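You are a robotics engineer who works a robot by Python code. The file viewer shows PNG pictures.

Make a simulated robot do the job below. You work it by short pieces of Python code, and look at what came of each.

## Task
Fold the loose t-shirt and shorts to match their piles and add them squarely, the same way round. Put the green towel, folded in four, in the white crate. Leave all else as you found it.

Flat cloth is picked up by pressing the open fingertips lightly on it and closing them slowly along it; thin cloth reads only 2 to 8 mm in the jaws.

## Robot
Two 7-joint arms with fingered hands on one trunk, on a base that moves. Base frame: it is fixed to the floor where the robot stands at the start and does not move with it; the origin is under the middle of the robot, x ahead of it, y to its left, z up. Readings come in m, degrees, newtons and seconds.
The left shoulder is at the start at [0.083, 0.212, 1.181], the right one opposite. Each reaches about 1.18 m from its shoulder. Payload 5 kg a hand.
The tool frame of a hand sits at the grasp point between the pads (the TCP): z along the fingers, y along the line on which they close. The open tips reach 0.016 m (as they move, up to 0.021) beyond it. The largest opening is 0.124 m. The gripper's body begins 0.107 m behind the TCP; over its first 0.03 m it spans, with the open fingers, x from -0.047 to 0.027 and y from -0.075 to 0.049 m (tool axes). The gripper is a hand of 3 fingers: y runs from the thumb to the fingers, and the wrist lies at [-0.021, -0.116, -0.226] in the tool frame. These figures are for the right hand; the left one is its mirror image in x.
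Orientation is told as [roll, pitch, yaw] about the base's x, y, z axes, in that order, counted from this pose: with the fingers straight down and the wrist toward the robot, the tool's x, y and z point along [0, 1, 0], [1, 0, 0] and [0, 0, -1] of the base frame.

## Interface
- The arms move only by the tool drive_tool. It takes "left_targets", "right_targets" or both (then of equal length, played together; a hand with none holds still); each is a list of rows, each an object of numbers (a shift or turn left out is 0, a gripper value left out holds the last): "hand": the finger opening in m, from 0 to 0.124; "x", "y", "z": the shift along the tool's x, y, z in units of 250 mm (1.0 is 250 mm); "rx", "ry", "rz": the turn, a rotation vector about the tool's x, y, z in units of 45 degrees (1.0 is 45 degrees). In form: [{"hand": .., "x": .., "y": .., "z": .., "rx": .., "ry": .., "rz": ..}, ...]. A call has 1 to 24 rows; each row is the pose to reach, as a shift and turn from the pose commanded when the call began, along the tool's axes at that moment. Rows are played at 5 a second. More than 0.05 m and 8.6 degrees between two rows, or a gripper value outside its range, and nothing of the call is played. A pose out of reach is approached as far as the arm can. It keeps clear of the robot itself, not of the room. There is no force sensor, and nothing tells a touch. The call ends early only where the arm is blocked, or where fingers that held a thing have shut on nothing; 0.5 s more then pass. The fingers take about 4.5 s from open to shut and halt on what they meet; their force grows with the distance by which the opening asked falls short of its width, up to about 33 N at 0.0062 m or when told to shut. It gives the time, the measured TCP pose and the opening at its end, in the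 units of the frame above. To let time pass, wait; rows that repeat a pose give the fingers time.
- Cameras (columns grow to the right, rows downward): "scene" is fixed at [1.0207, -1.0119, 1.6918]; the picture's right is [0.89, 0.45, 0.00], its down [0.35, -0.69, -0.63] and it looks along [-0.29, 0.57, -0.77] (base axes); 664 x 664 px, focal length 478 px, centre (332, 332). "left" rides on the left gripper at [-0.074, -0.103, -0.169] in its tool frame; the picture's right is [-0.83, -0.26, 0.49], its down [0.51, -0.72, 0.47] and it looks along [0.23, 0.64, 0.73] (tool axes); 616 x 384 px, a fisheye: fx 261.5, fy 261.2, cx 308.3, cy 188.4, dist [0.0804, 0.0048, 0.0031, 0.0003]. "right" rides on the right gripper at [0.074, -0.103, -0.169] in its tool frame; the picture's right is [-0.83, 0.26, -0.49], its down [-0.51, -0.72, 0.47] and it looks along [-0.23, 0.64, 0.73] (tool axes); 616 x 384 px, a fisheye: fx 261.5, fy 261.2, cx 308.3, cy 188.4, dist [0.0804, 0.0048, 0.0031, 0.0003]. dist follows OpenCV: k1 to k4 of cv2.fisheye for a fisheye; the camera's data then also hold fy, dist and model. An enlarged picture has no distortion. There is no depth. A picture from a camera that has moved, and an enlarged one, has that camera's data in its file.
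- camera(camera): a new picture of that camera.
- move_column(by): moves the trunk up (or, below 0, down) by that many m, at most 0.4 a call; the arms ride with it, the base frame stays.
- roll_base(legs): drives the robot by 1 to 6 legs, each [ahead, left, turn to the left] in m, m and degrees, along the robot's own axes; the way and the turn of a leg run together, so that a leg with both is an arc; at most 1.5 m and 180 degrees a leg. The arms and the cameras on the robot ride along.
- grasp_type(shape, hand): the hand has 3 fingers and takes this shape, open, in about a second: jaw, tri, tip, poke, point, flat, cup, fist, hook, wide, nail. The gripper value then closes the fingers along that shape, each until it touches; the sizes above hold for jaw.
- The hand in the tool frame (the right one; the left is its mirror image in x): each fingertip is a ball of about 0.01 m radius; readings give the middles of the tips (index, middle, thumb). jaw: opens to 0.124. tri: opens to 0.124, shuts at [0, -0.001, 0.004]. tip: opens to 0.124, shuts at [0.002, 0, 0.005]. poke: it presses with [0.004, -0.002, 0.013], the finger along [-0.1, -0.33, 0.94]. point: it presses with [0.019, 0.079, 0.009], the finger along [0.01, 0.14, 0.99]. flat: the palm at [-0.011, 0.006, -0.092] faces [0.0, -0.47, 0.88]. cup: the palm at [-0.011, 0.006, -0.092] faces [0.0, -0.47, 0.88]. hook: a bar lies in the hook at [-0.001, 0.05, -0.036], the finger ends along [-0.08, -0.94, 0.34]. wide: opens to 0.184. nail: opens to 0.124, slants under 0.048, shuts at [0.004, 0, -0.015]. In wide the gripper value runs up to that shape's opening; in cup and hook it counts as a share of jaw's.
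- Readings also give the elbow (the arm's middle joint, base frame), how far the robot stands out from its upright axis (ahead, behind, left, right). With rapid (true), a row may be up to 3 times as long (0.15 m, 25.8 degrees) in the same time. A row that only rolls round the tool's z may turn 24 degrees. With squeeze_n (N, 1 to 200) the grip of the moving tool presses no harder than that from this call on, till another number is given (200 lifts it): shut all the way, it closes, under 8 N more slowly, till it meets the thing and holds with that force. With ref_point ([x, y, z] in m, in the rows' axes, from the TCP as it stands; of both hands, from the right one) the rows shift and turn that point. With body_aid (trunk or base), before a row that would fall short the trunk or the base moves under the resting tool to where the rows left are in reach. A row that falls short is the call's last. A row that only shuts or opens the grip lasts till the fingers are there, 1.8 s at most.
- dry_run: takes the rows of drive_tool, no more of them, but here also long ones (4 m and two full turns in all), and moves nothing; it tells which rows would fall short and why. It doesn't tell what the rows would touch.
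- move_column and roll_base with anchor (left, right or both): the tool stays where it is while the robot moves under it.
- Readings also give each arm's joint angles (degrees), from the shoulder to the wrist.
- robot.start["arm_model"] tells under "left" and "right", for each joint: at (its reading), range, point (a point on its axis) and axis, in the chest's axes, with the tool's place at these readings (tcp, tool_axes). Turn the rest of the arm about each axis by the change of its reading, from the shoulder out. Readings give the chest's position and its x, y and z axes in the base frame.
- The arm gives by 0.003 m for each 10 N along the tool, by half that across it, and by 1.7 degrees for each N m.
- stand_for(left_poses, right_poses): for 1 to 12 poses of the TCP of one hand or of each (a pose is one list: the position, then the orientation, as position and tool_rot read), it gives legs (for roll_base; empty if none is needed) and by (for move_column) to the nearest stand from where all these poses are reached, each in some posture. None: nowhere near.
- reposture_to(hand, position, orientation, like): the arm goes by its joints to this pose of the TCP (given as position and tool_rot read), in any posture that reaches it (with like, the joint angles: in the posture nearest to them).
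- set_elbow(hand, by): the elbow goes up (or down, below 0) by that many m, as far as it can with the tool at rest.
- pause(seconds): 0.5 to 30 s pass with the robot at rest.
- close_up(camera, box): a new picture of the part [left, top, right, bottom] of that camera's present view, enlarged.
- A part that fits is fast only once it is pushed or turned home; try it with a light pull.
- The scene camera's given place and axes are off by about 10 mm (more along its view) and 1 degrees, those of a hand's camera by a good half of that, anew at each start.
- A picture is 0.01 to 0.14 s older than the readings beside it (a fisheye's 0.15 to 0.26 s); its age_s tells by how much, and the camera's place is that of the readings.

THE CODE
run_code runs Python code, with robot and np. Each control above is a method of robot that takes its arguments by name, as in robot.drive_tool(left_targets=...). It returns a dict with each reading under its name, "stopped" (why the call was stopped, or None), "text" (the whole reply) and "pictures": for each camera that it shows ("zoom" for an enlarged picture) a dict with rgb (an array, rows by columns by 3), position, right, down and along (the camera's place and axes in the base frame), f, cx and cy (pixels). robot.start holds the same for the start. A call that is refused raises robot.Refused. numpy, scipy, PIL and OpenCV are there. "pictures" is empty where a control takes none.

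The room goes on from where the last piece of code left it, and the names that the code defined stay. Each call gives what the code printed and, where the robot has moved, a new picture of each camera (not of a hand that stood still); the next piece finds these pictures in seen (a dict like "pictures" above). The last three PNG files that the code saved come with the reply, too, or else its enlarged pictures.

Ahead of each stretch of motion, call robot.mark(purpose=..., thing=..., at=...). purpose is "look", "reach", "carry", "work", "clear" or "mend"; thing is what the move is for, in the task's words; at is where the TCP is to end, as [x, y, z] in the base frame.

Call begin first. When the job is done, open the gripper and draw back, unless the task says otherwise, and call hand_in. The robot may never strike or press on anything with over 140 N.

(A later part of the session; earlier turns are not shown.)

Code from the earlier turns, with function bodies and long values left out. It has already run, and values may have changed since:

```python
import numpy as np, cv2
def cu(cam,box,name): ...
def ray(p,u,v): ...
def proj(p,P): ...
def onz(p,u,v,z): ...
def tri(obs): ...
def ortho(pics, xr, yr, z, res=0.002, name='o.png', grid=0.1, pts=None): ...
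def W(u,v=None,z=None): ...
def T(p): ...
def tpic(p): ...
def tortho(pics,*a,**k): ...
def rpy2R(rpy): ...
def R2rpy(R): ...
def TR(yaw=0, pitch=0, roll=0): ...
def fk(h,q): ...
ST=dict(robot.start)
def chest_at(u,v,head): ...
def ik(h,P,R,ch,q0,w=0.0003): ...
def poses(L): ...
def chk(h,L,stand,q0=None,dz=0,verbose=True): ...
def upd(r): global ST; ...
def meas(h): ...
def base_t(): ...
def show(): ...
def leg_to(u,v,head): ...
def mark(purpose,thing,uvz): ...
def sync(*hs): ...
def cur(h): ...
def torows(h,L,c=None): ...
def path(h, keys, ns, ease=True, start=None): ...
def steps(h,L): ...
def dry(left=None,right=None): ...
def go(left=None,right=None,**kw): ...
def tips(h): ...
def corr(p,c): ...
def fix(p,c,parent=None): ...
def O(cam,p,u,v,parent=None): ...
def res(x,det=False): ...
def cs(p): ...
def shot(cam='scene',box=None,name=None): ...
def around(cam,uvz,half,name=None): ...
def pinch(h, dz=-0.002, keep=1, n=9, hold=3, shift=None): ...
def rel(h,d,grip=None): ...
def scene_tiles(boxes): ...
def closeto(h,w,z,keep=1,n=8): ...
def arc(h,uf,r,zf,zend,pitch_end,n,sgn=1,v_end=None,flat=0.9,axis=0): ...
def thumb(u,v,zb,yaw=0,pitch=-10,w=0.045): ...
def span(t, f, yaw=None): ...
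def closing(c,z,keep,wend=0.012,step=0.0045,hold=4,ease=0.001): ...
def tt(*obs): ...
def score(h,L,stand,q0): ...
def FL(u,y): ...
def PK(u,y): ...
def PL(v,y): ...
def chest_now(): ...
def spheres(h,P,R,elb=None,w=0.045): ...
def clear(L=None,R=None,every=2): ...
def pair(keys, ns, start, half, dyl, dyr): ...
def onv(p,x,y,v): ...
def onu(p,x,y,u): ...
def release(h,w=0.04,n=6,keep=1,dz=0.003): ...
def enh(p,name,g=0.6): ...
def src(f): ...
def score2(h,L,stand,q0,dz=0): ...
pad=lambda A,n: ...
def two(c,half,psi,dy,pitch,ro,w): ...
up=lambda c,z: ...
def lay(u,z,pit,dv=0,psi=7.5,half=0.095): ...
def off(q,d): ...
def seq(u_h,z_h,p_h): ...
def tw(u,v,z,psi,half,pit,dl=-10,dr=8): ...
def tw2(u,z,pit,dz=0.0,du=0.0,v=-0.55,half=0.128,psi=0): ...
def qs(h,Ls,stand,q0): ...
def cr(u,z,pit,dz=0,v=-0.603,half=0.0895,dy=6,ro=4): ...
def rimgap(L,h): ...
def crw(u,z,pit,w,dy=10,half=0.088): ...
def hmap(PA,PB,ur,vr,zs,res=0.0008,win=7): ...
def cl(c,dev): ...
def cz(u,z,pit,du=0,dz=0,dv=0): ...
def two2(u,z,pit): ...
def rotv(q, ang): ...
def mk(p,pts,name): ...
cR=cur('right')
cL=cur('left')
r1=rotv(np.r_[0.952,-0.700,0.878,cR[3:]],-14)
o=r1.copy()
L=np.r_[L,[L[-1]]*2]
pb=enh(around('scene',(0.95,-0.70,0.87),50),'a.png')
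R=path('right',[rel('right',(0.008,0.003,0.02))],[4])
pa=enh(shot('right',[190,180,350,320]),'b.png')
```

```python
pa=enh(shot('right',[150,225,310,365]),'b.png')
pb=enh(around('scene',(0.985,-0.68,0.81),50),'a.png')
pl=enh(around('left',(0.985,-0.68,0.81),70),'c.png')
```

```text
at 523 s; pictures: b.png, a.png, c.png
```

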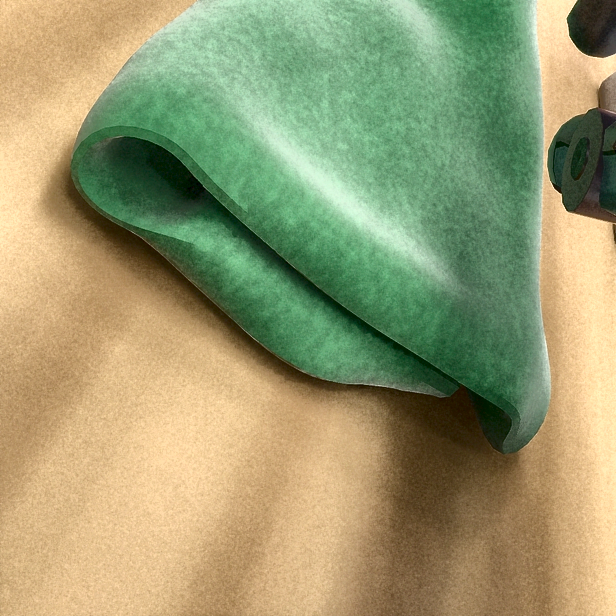

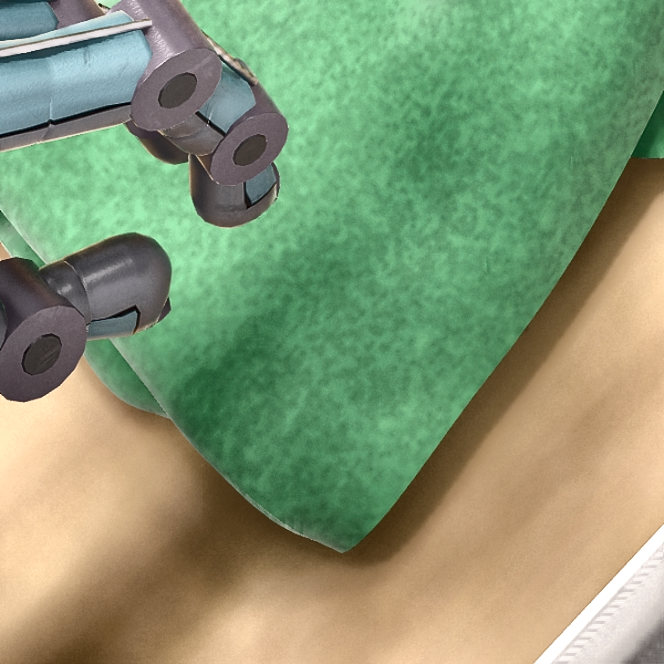

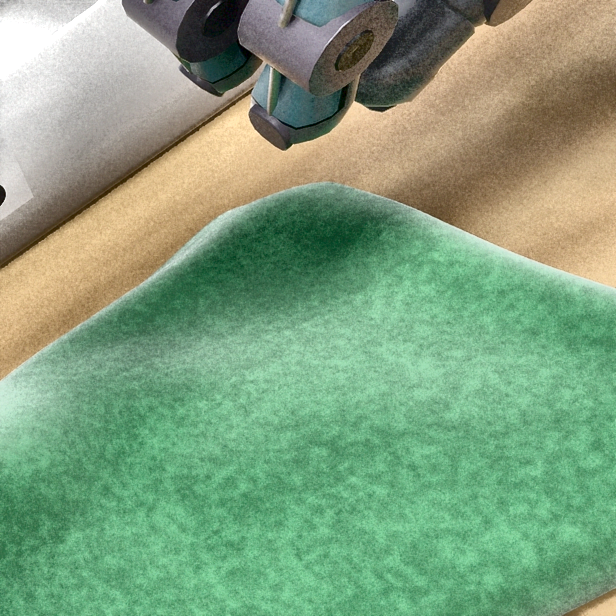

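```python
print('M2 tip',tt((pa,520,448),(pb,343,551)), tt((pa,505,452),(pb,335,549)))
print('bend',tt((pa,515,412),(pb,280,520)),tt((pa,490,395),(pb,245,497)))
print('cross',tt((pa,385,335),(pb,165,415)))
for z in (0.802,0.81,0.818): print(z,'M1',[T(onz(pa,x,y,z)).round(3)[:2] for x,y in ((455,392),(440,396),(330,380))], 'scene lower',[T(onz(pb,x,y,z)).round(3)[:2] for x,y in ((100,380),(160,414))])
for z in (0.81,0.82,0.83):
    print(z,'scene',[T(onz(pb,x,y,z)).round(3)[:2] for x,y in ((110,345),(165,415),(215,470),(280,520),(343,551),(420,465),(520,335))])
    print(z,'right',[T(onz(pa,x,y,z)).round(3)[:2] for x,y in ((300,272),(385,335),(460,382),(490,395),(515,412),(548,390))])
```

```text
M2 tip (array([ 1.025 , -0.7091,  0.8095]), [0.0001, 0.0001]) (array([ 1.0222, -0.7102,  0.8063]), [0.0003, 0.0003])
bend (array([ 1.0107, -0.7144,  0.8213]), [0.0013, 0.0013]) (array([ 1.0002, -0.7169,  0.8222]), [0.0019, 0.0019])
cross (array([ 0.9673, -0.7188,  0.8173]), [0.0038, 0.0038])
0.802 M1 [array([ 1.004, -0.699]), array([ 0.999, -0.703]), array([ 0.963, -0.721])] scene lower [array([ 0.946, -0.729]), array([ 0.964, -0.723])]
0.81 M1 [array([ 0.997, -0.708]), array([ 0.992, -0.712]), array([ 0.958, -0.729])] scene lower [array([ 0.949, -0.728]), array([ 0.967, -0.722])]
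0.818 M1 [array([ 0.99 , -0.717]), array([ 0.986, -0.721]), array([ 0.953, -0.737])] scene lower [array([ 0.952, -0.728]), array([ 0.97 , -0.722])]
0.81 scene [array([ 0.944, -0.722]), array([ 0.968, -0.722]), array([ 0.987, -0.72 ]), array([ 1.008, -0.716]), array([ 1.025, -0.709]), array([ 1.024, -0.684]), array([ 1.019, -0.648])]
0.81 right [array([ 0.94 , -0.708]), array([ 0.97 , -0.707]), array([ 0.999, -0.704]), array([ 1.011, -0.701]), array([ 1.022, -0.7  ]), array([ 1.037, -0.683])]
0.82 scene [array([ 0.948, -0.721]), array([ 0.971, -0.721]), array([ 0.991, -0.72 ]), array([ 1.011, -0.715]), array([ 1.028, -0.709]), array([ 1.027, -0.684]), array([ 1.022, -0.648])]
0.82 right [array([ 0.935, -0.719]), array([ 0.963, -0.719]), array([ 0.99 , -0.715]), array([ 1.001, -0.712]), array([ 1.011, -0.712]), array([ 1.025, -0.696])]
0.83 scene [array([ 0.952, -0.721]), array([ 0.975, -0.721]), array([ 0.994, -0.719]), array([ 1.014, -0.715]), array([ 1.031, -0.709]), array([ 1.03 , -0.684]), array([ 1.025, -0.648])]
0.83 right [array([ 0.93 , -0.731]), array([ 0.956, -0.73 ]), array([ 0.981, -0.727]), array([ 0.992, -0.724]), array([ 1.001, -0.724]), array([ 1.014, -0.709])]
at 523 s; pictures: none, as the robot has not moved
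```

```python
l1=(0.89,-0.505,0.925,-7,-10,-2,0); l2=(0.805,-0.475,0.925,-7,-4,-2,0)
r1=(0.985,-0.745,0.925,55,-18,-8,0.04); r2=(0.995,-0.715,0.89,8,0,0,0.056)
L=path('left',[l1,l2],[7,8]); R=path('right',[r1,r2],[7,8]); print(steps('right',R),steps('left',L)); dry(L,R); clear(L,R)
```

```text
(np.float64(0.01268951477219089), np.float64(8.5688001182772)) (np.float64(0.014979898664815498), np.float64(1.1015625000000002))
every row is in reach
left fingertips at the last pose, as now bent (base frame): [[0.642, -0.7, 0.922], [0.649, -0.678, 0.922], [0.624, -0.685, 0.923]]
right fingertips at the last pose, as now bent (base frame): [[0.764, -0.967, 0.886], [0.76, -0.99, 0.886], [0.726, -0.969, 0.887]]
gap (np.float64(0.098), 0, 3, 2) max u (np.float64(1.075), 'right', 14, 2) lowest body (np.float64(0.897), 'right', 0, 4)
at 523 s; pictures: scene
```

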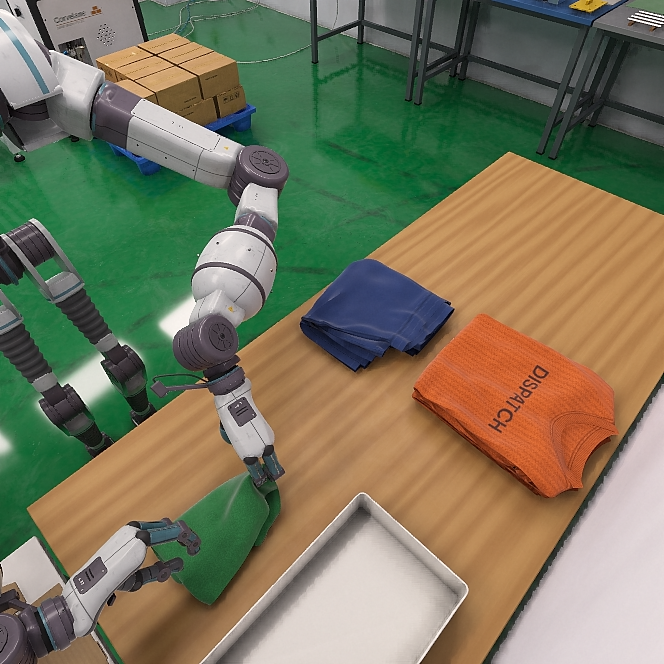

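```python
L=path('left',[l1,l2],[8,9]); R=path('right',[r1,r2],[8,9])
mark('mend','green towel',r2[:3])
go(L,R); print(show())
pa=enh(around('right',(0.95,-0.64,0.81),110),'b.png')
pb=enh(around('scene',(0.92,-0.60,0.82),85),'a.png')
```

```text
left meas-cmd [-0.0007 -0.0001  0.0005] w 0.0069 tips [[-0.0086, 0.0129, 0.0046], [0.0147, 0.0107, 0.0044], [-0.0014, -0.0091, 0.0017]]
right meas-cmd [-0.0004  0.0004  0.0012] w 0.055 tips [[0.0092, 0.037, 0.0045], [-0.0157, 0.0371, 0.0046], [0.0, -0.0383, 0.0032]]
left uvz [ 0.8043 -0.4751  0.9255] yaw,pitch,roll [-7.  -4.  -1.8] w 0.0069 q [ 77  50 -72 119  33 -70  64] elb [ 0.46 -0.04  1.14]
right uvz [ 0.9946 -0.7146  0.8912] yaw,pitch,roll [8.  0.  0.2] w 0.055 q [ 63  21 -35  84  25 -76  24] elb [ 0.51 -0.96  0.99]
base [ 0.1307 -0.6028  0.3   ] chest [ 0.1617 -0.6034  1.3158] t 527.0
None
at 527 s; pictures: scene, right, left, b.png, a.png
```

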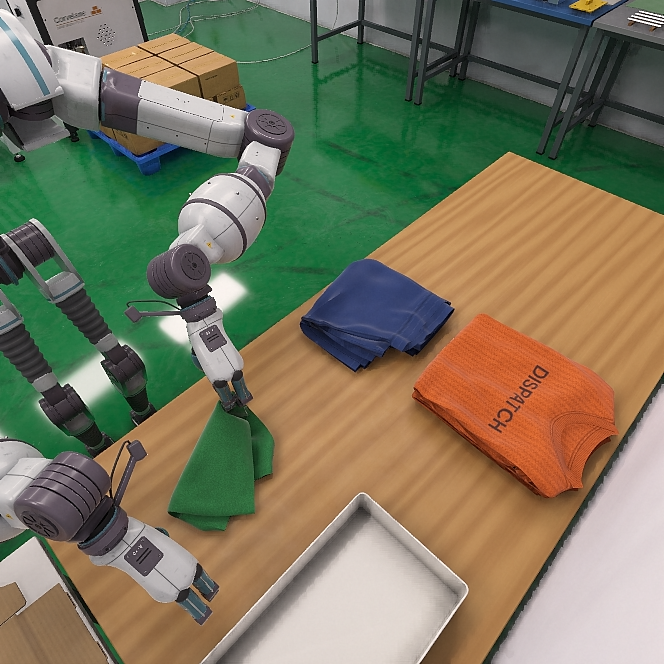

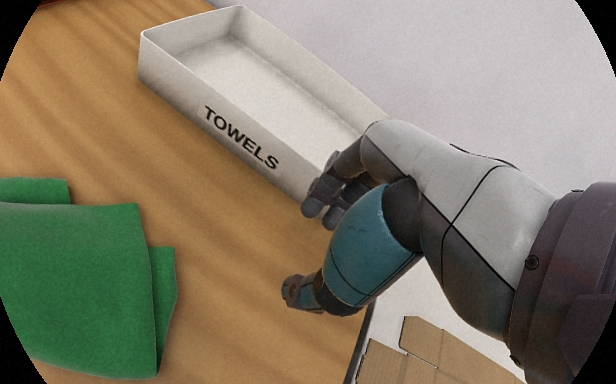

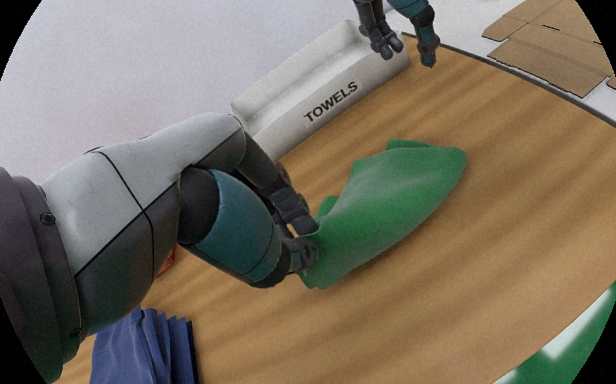

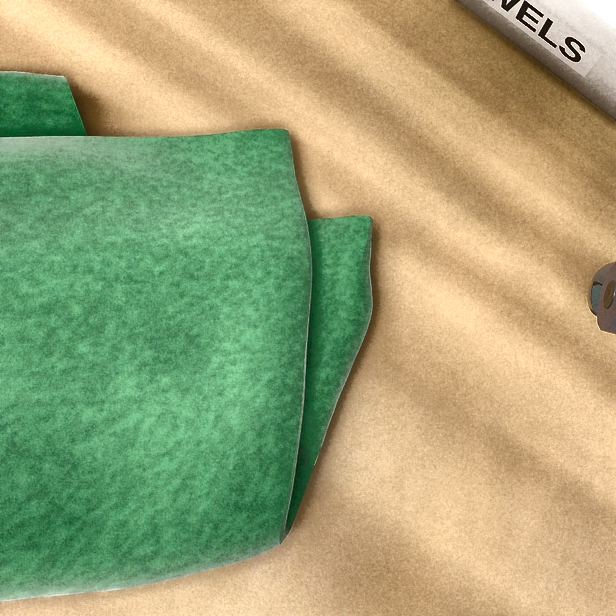

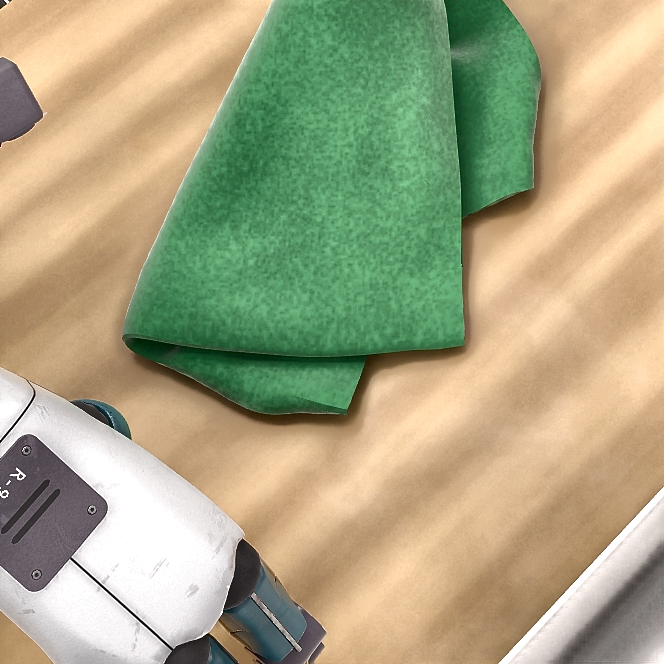

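```python
print('M2',tt((pa,287,130),(pb,464,345)),'M1',tt((pa,370,217),(pb,346,411)),'eye',tt((pa,285,541),(pb,124,340)))
print('flap',tt((pa,65,76),(pb,533,187)))
for z in (0.803,0.81,0.82):
    print(z,'edge1',[T(onz(pa,x,y,z)).round(3)[:2] for x,y in ((370,217),(312,220))],[T(onz(pb,x,y,z)).round(3)[:2] for x,y in ((346,411),(365,357))])
    print(z,'edge2',[T(onz(pa,x,y,z)).round(3)[:2] for x,y in ((287,130),(220,131),(150,135),(80,136))],[T(onz(pb,x,y,z)).round(3)[:2] for x,y in ((464,345),(462,265),(462,200),(455,110))])
tortho([pb],(0.72,1.04),(-0.74,-0.42),0.81,0.0005,'o.png',0.02)
```

```text
M2 (array([ 0.9661, -0.5628,  0.8085]), [0.0027, 0.0027]) M1 (array([ 0.9523, -0.6207,  0.8181]), [0.0025, 0.0025]) eye (array([ 0.8565, -0.6724,  0.831 ]), [0.0027, 0.0027])
flap (array([ 0.9335, -0.4887,  0.8088]), [0.004, 0.004])
0.803 edge1 [array([ 0.957, -0.621]), array([ 0.942, -0.603])] [array([ 0.946, -0.617]), array([ 0.933, -0.595])]
0.803 edge2 [array([ 0.969, -0.564]), array([ 0.952, -0.545]), array([ 0.935, -0.529]), array([ 0.922, -0.514])] [array([ 0.963, -0.559]), array([ 0.933, -0.535]), array([ 0.908, -0.513]), array([ 0.868, -0.484])]
0.81 edge1 [array([ 0.955, -0.622]), array([ 0.94 , -0.604])] [array([ 0.949, -0.618]), array([ 0.936, -0.596])]
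0.81 edge2 [array([ 0.966, -0.566]), array([ 0.95 , -0.548]), array([ 0.934, -0.533]), array([ 0.921, -0.518])] [array([ 0.966, -0.56 ]), array([ 0.936, -0.536]), array([ 0.911, -0.514]), array([ 0.872, -0.486])]
0.82 edge1 [array([ 0.952, -0.623]), array([ 0.938, -0.606])] [array([ 0.953, -0.618]), array([ 0.94 , -0.597])]
0.82 edge2 [array([ 0.963, -0.57 ]), array([ 0.947, -0.553]), array([ 0.932, -0.538]), array([ 0.919, -0.523])] [array([ 0.969, -0.562]), array([ 0.939, -0.538]), array([ 0.915, -0.516]), array([ 0.876, -0.488])]
at 527 s; pictures: o.png
```

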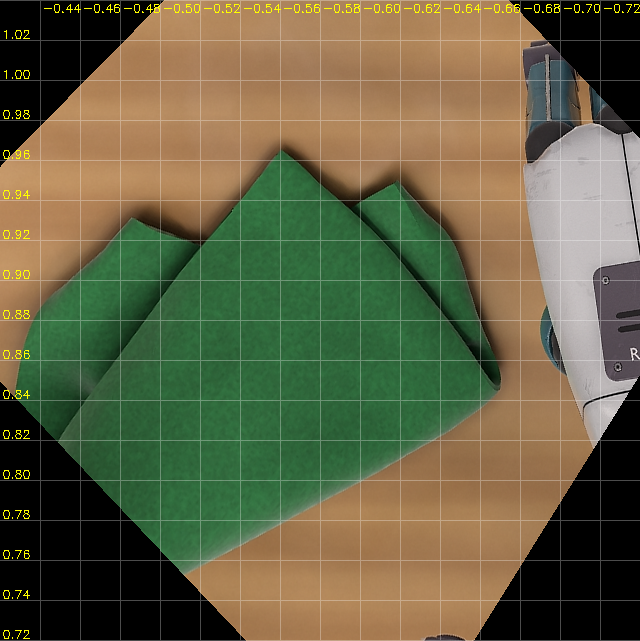

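```python
k1=thumb(0.935,-0.645,0.845,yaw=20,pitch=-12,w=0.06)
k2=thumb(0.923,-0.629,0.8025,yaw=22,pitch=-14,w=0.06)
R=path('right',[k1,k2],[6,5]); print(steps('right',R)); clear(None,R)
mark('mend','green towel',k2[:3])
go(right=R)
L=path('left',[(0.778,-0.418,0.935,-7,-4,-2,0)],[7]); clear(L,None)
go(left=L); print(show())
pa=enh(around('right',(0.92,-0.60,0.81),90),'b.png')
pb=enh(around('scene',(0.90,-0.57,0.82),70),'a.png')
```

```text
(np.float64(0.020574564661906953), np.float64(3.956956488298217))
gap (np.float64(0.082), 6, 3, 8) max u (np.float64(1.073), 'right', 0, 2) lowest body (np.float64(0.851), 'right', 10, 4)
right meas-cmd [-0.0006 -0.      0.0019] w 0.0584 tips [[0.0096, 0.0386, 0.0043], [-0.0156, 0.0393, 0.0051], [-0.0012, -0.0401, 0.0026]]
gap (np.float64(0.089), 0, 3, 8) max u (np.float64(1.028), 'right', 6, 2) lowest body (np.float64(0.851), 'right', 0, 4)
left meas-cmd [-0.0007 -0.0004  0.0004] w 0.0069 tips [[-0.0086, 0.0129, 0.0046], [0.0147, 0.0107, 0.0044], [-0.0014, -0.0091, 0.0017]]
left uvz [ 0.7773 -0.4184  0.9354] yaw,pitch,roll [-7.  -4.  -1.8] w 0.0069 q [ 76  59 -72 124  35 -67  63] elb [ 0.41 -0.    1.16]
right uvz [ 0.9581 -0.6141  0.8279] yaw,pitch,roll [ 21.9 -13.9   0.2] w 0.0596 q [ 54  20 -40  90  20 -55  20] elb [ 0.46 -0.95  0.94]
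base [ 0.1307 -0.6028  0.3   ] chest [ 0.1613 -0.6041  1.3158] t 531.5
None
at 532 s; pictures: scene, right, left, b.png, a.png
```

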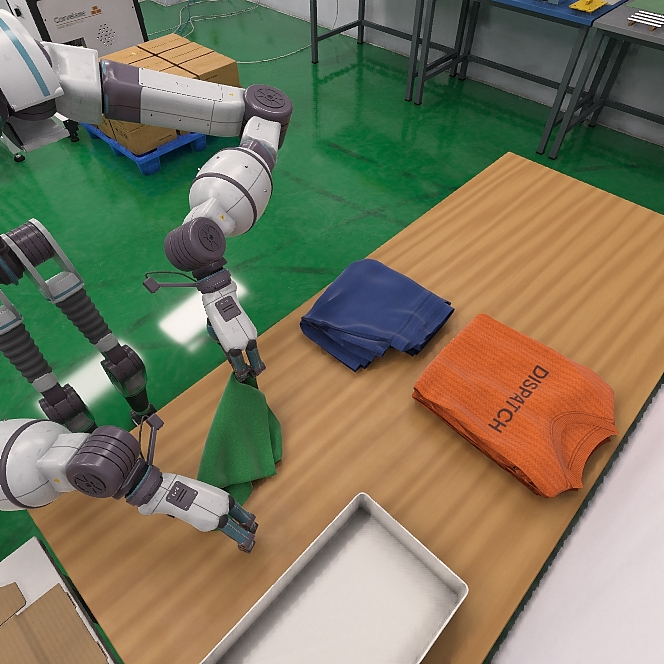

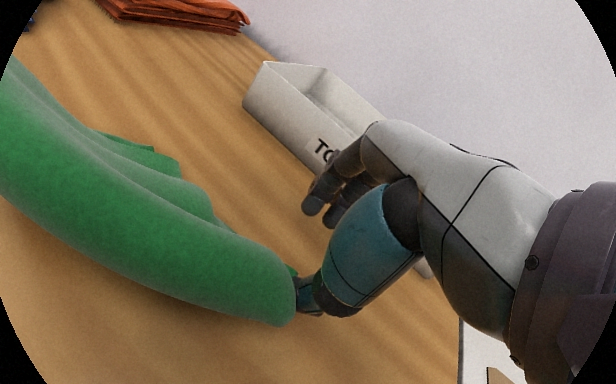

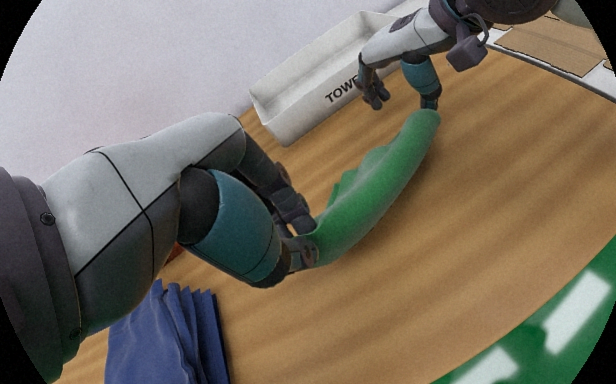

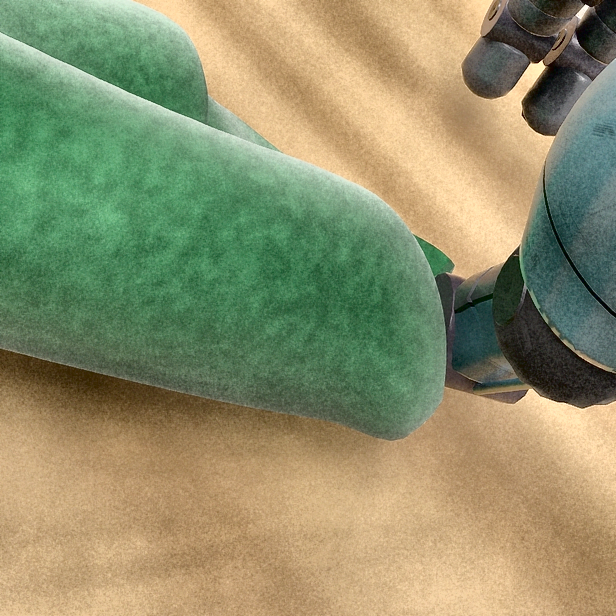

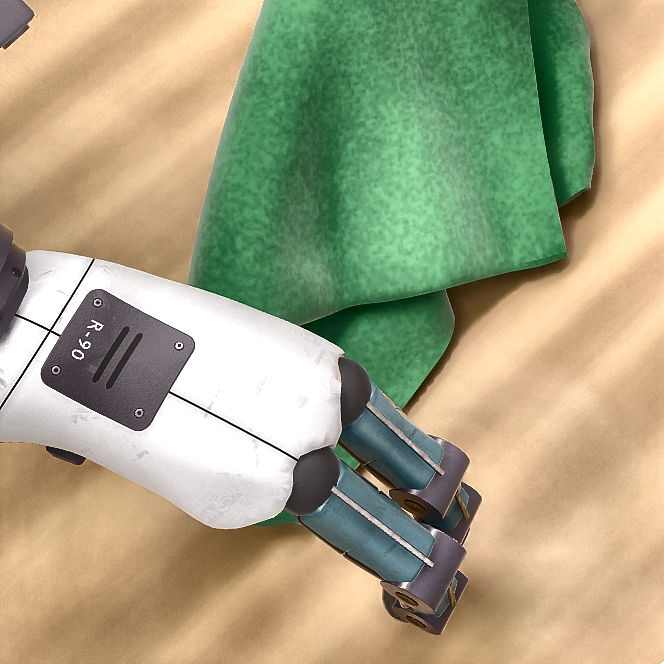

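```python
pl=enh(around('left',(0.915,-0.60,0.815),45),'c.png')
tortho([pb],(0.78,1.02),(-0.70,-0.44),0.808,0.0004,'o.png',0.02)
print([T(t).round(3) for t in tips('right')])
for z in (0.805,0.815): print(z,'M1',T(onz(pa,453,267,z)).round(3))
```

```text
[array([ 0.99 , -0.591,  0.833]), array([ 1.   , -0.614,  0.832]), array([ 0.922, -0.628,  0.814])]
0.805 M1 [ 0.951 -0.625  0.805]
0.815 M1 [ 0.942 -0.623  0.815]
at 532 s; pictures: c.png, o.png
```

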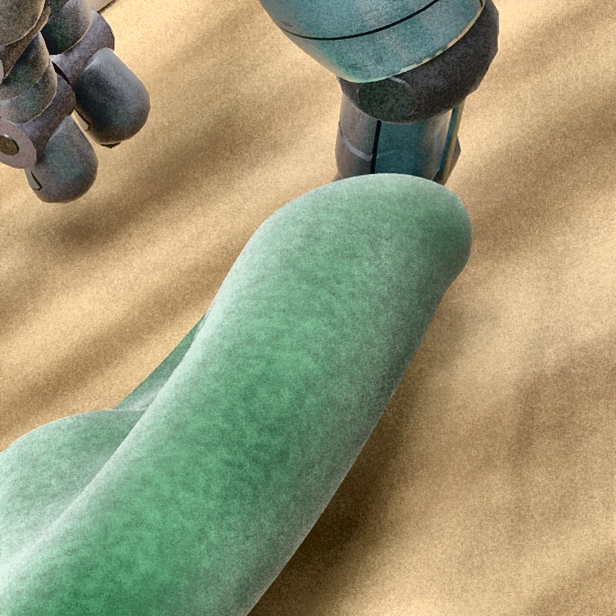

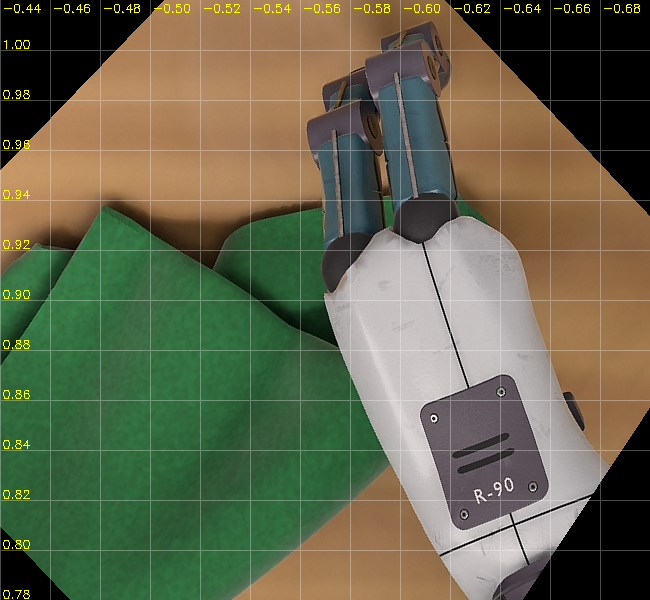

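```python
l1=(0.757,-0.402,0.845,-7,0,-2,0)
L=path('left',[l1],[6])
o=np.array(l1,float); o[6]=0.02; o2=o.copy(); o2[6]=0.035
L=np.r_[L,[o,o2]]
L=np.r_[L,path('left',[(0.80,-0.37,0.95,-10,0,0,0.06)],[6],start=o2)]
print(steps('left',L)); clear(L,None)
mark('mend','green towel',l1[:3])
go(left=L); print(show())
pb=enh(around('scene',(0.88,-0.54,0.82),75),'a.png')
pa=enh(around('right',(0.91,-0.60,0.81),90),'b.png')
```

```text
(np.float64(0.028380872729707695), np.float64(0.9629629629629612))
gap (np.float64(0.136), 0, 2, 8) max u (np.float64(1.028), 'right', 13, 2) lowest body (np.float64(0.851), 'right', 0, 4)
left meas-cmd [-0.0009 -0.0006  0.0003] w 0.0578 tips [[-0.0076, 0.0391, 0.0046], [0.0163, 0.0392, 0.0054], [-0.0001, -0.0396, 0.0032]]
left uvz [ 0.7991 -0.3706  0.9503] yaw,pitch,roll [-9.9  0.1  0. ] w 0.0578 q [ 80  61 -71 119  46 -65  52] elb [0.41 0.01 1.19]
right uvz [ 0.9578 -0.6139  0.8275] yaw,pitch,roll [ 21.9 -13.9   0.2] w 0.0594 q [ 54  20 -40  90  20 -55  20] elb [ 0.46 -0.95  0.94]
base [ 0.1307 -0.6028  0.3   ] chest [ 0.1611 -0.6039  1.3156] t 535.7
None
at 536 s; pictures: scene, left, a.png, b.png
```

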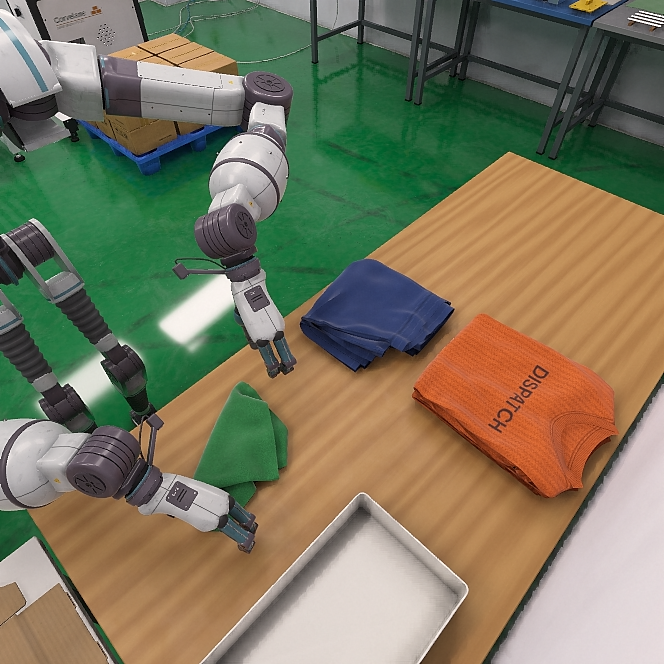

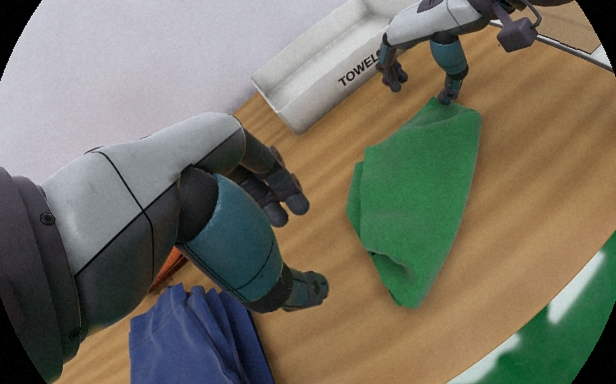

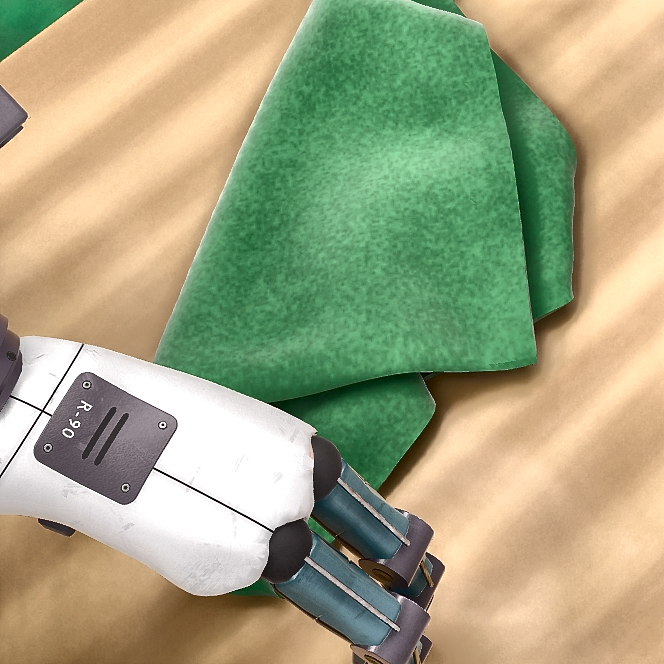

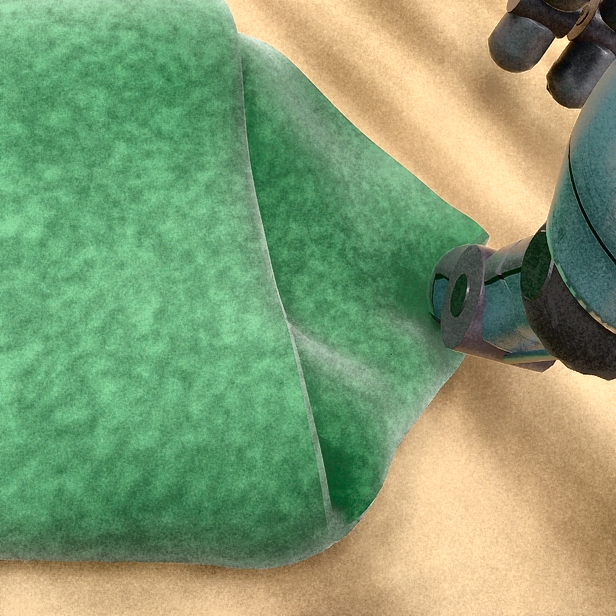

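```python
tortho([pa],(0.80,1.0),(-0.70,-0.50),0.808,0.0003,'o.png',0.02)
for yw in (-10,-25,-40):
    q=thumb(0.885,-0.605,0.801,yaw=yw,pitch=0,w=0.062)
    qq,e,_,pts=ik('right',W(*q[:3]),TR(*q[3:6]),chest_now(),np.array(ST['right_joint angles'],float),w=0.001); print(yw,np.round(qq),e)
```

```text
-10 [ 53.  10. -38.  88.   1. -84.  46.] 4.68561477947222e-05
-25 [ 53.   6. -36.  87.  -8. -91.  57.] 5.6671165407978384e-05
-40 [ 53.   3. -35.  85. -14. -98.  68.] 6.451799023355907e-05
at 536 s; pictures: o.png
```

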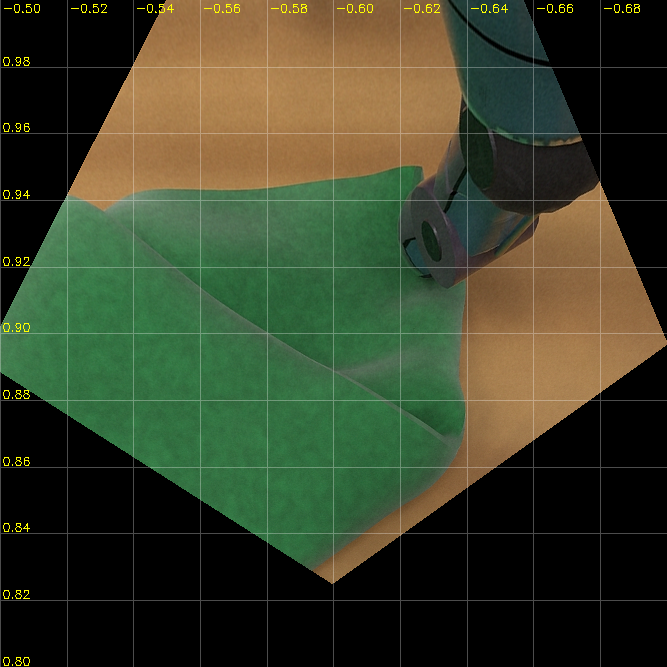

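```python
k1=thumb(0.912,-0.618,0.820,yaw=8,pitch=-8,w=0.06)
k2=thumb(0.887,-0.606,0.814,yaw=-10,pitch=0,w=0.06)
k3=np.array(thumb(0.886,-0.606,0.8008,yaw=-12,pitch=1.5,w=0.06)); print(k3.round(4))
R=path('right',[k1,k2,k3],[3,4,3]); print(steps('right',R))
mark('mend','green towel',k3[:3])
go(right=R)
print([T(t).round(4) for t in tips('right')])
pa=enh(around('right',(0.92,-0.61,0.81),70),'b.png')
```

```text
[  0.9257  -0.6144   0.8132 -12.       1.5      0.       0.06  ]
(np.float64(0.008427464767202946), np.float64(6.221569356987345))
right meas-cmd [-0.0009  0.0006  0.0034] w 0.0588 tips [[0.0096, 0.0386, 0.0043], [-0.0156, 0.0393, 0.0051], [-0.0007, -0.04, 0.0046]]
[array([ 0.9644, -0.6123,  0.8113]), array([ 0.9599, -0.6371,  0.8105]), array([ 0.8854, -0.6062,  0.813 ])]
at 538 s; pictures: scene, right, b.png
```

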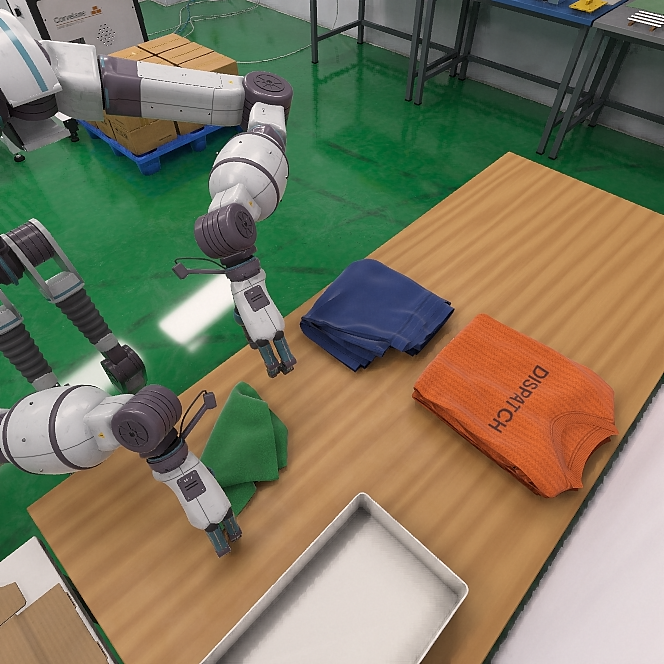

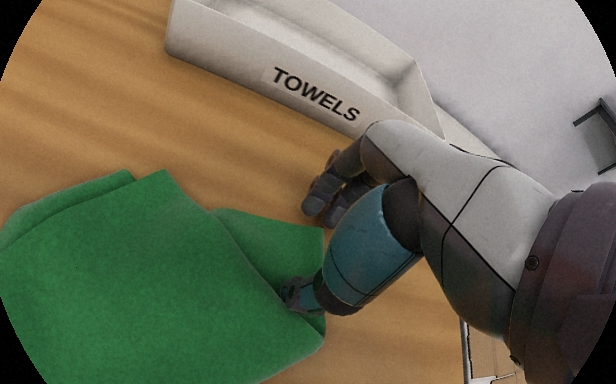

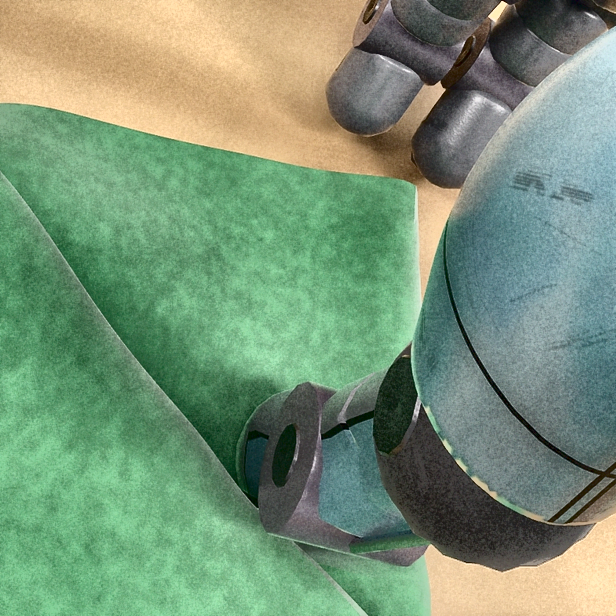

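```python
R=[]
ws=list(np.arange(0.056,0.012,-0.0045))+[0.012]
for i,w in enumerate(ws):
    R.append(thumb(0.886,-0.606,0.8012,yaw=-12+9*min(1,(i+1)/3),pitch=1.5,w=w))
q=np.array(thumb(0.886,-0.606,0.8018,yaw=-3,pitch=1.5,w=0.008)); R.append(q); q=q.copy(); q[6]=0; q[2]+=0.001
R=np.array(R+[q]*4)
go(right=R,squeeze_n=14); print(show())
pa=enh(around('right',(0.905,-0.61,0.815),60),'b.png')
pl=enh(around('left',(0.905,-0.61,0.815),40),'c.png')
```

```text
right meas-cmd [-0.0009  0.0001  0.001 ] w 0.0126 tips [[0.0079, 0.0141, 0.0046], [-0.0152, 0.0163, 0.0044], [0.0011, -0.0116, 0.0022]]
left uvz [ 0.7994 -0.3708  0.9506] yaw,pitch,roll [-9.9  0.1  0. ] w 0.058 q [ 80  61 -71 119  46 -65  52] elb [0.41 0.01 1.19]
right uvz [ 0.8996 -0.6067  0.8169] yaw,pitch,roll [-3.   1.6  0.1] w 0.0126 q [ 53  13 -40  92   7 -84  43] elb [ 0.46 -0.9   0.93]
base [ 0.1307 -0.6028  0.3   ] chest [ 0.1614 -0.6039  1.3156] t 541.6
None
at 542 s; pictures: scene, right, b.png, c.png
```

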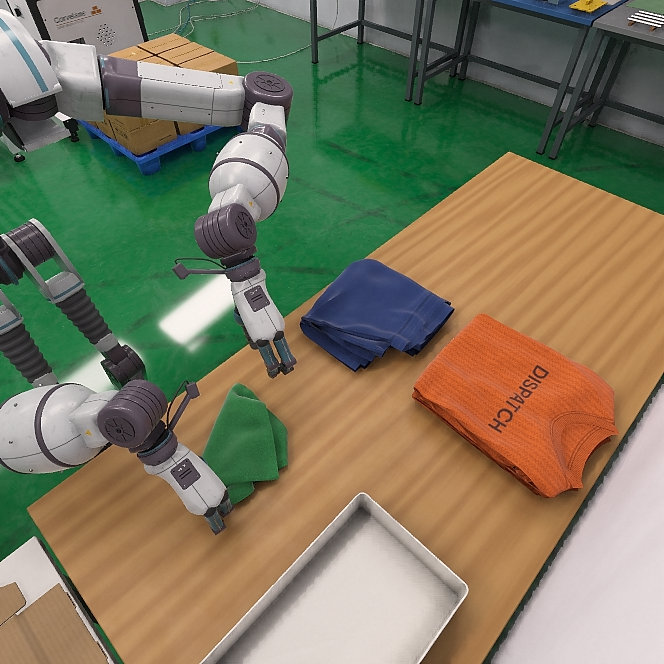

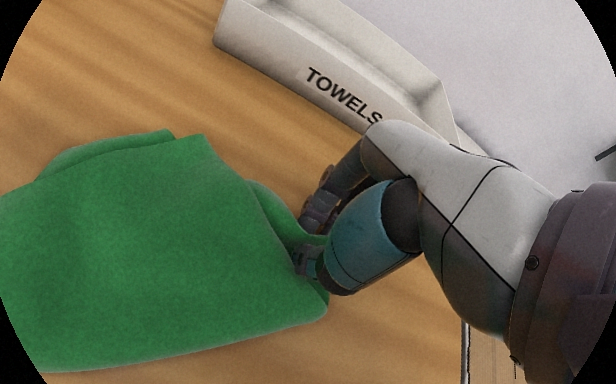

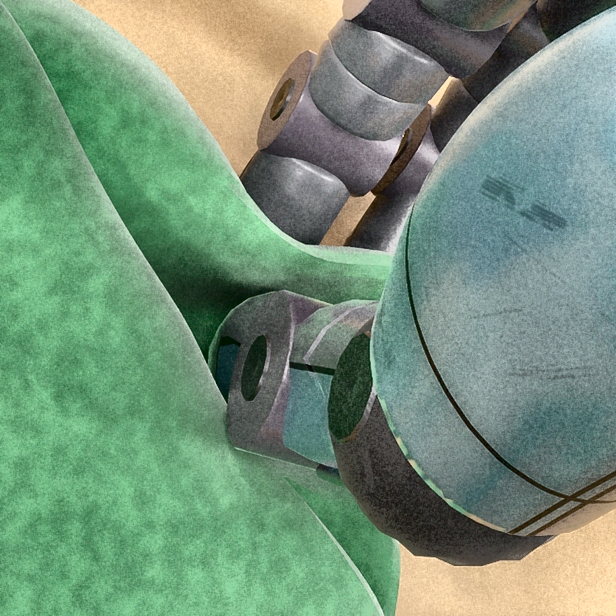

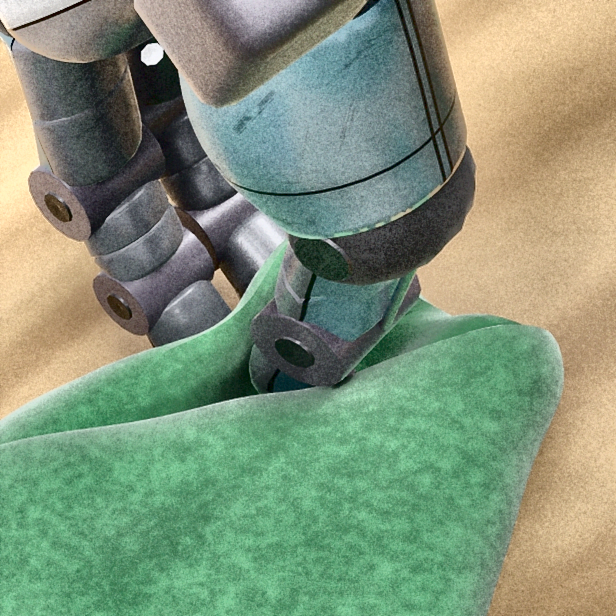

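```python
r1=(0.905,-0.60,0.92,-1,-12,0,0); r2=(0.92,-0.60,1.19,4,-38,0,0)
R=path('right',[r1,r2],[6,11]); print(steps('right',R)); dry(None,R); clear(None,R)
```

```text
(np.float64(0.03290819570847175), np.float64(3.2000744540313075))
every row is in reach
right fingertips at the last pose, as now bent (base frame): [[0.723, -0.835, 1.196], [0.718, -0.859, 1.197], [0.7, -0.837, 1.182]]
gap (np.float64(0.079), 8, 8, 8) max u (np.float64(0.981), 'right', 0, 2) lowest body (np.float64(0.86), 'right', 0, 14)
at 542 s; pictures: scene
```

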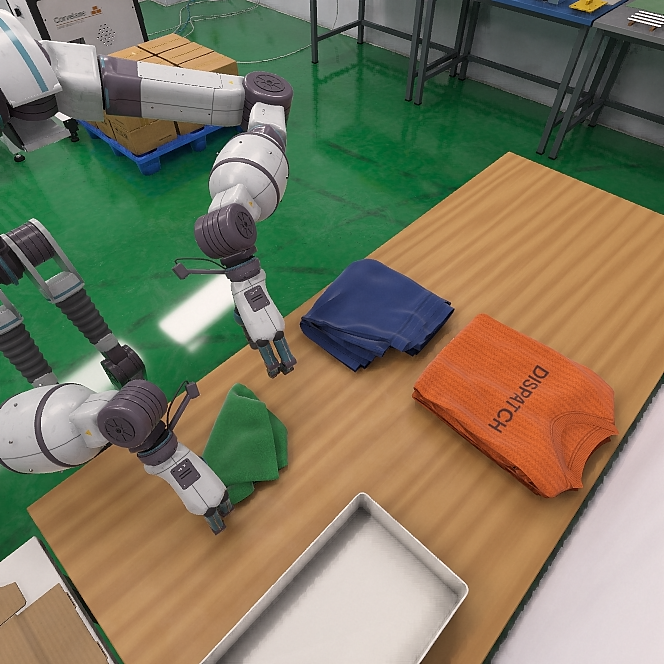

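```python
mark('mend','green towel',r2[:3])
go(right=R); print(show())
pb=enh(around('scene',(0.92,-0.57,1.02),110),'a.png')
pl=enh(shot('left'),'c.png')
pa=enh(shot('right'),'b.png')
```

```text
right meas-cmd [-0.0008  0.0004  0.0001] w 0.0092 tips [[0.0081, 0.013, 0.0053], [-0.0163, 0.0137, 0.0048], [-0.0004, -0.0108, 0.0022]]
left uvz [ 0.7995 -0.3708  0.9504] yaw,pitch,roll [-9.9  0.1  0. ] w 0.058 q [ 80  61 -71 119  46 -65  52] elb [0.41 0.01 1.19]
right uvz [ 0.9192 -0.5996  1.1901] yaw,pitch,roll [  4.1 -37.9  -0.1] w 0.0092 q [ 66  17 -39 117  -3 -82  41] elb [ 0.54 -0.93  1.01]
base [ 0.1307 -0.6028  0.3   ] chest [ 0.1616 -0.604   1.3158] t 545.4
None
at 546 s; pictures: scene, right, a.png, c.png, b.png
```

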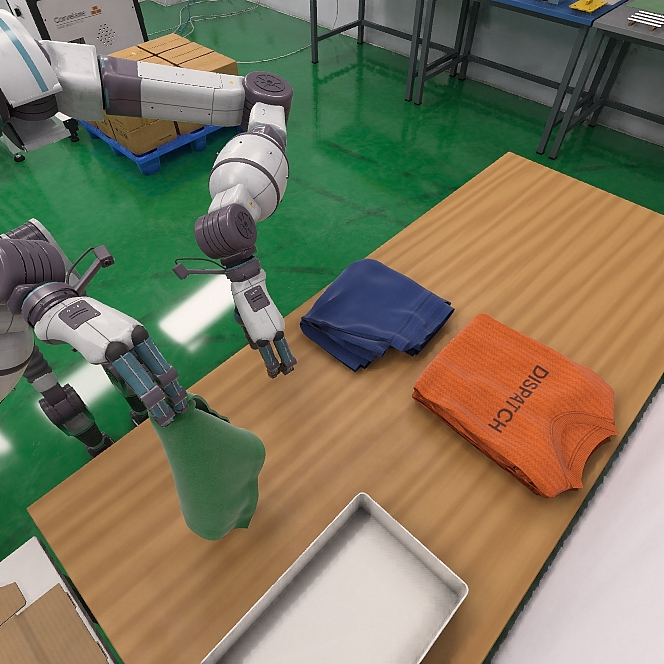

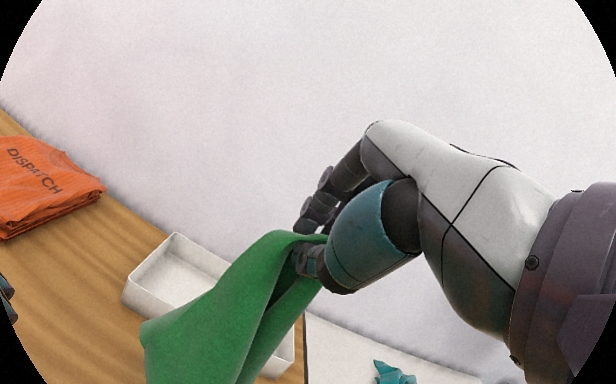

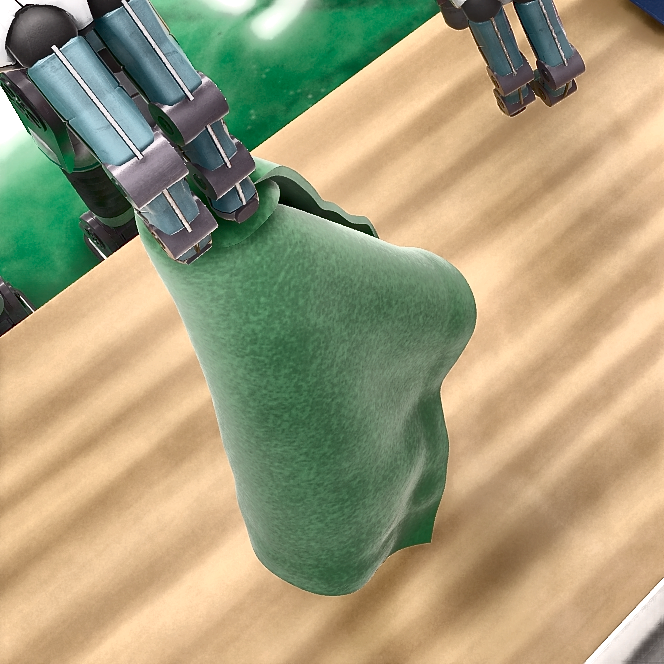

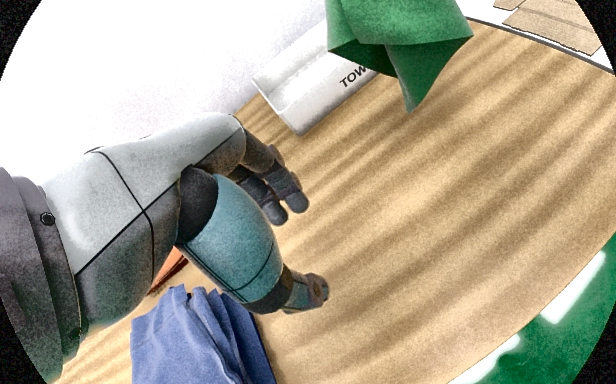

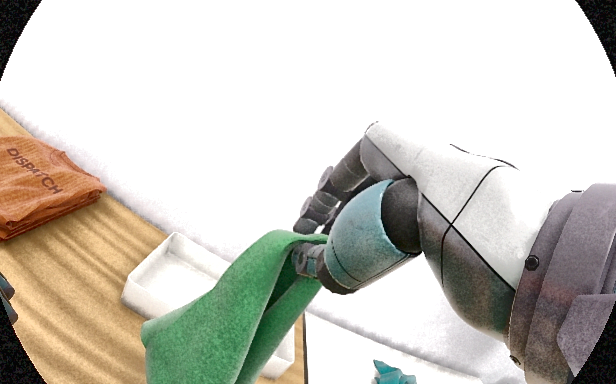

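```python
pl=enh(shot('left',[315,0,485,125]),'c.png')
pa=enh(shot('right',[120,220,340,384]),'b.png')
pb=enh(shot('scene',[150,380,290,520]),'a.png')
```

```text
at 549 s; pictures: c.png, b.png, a.png
```

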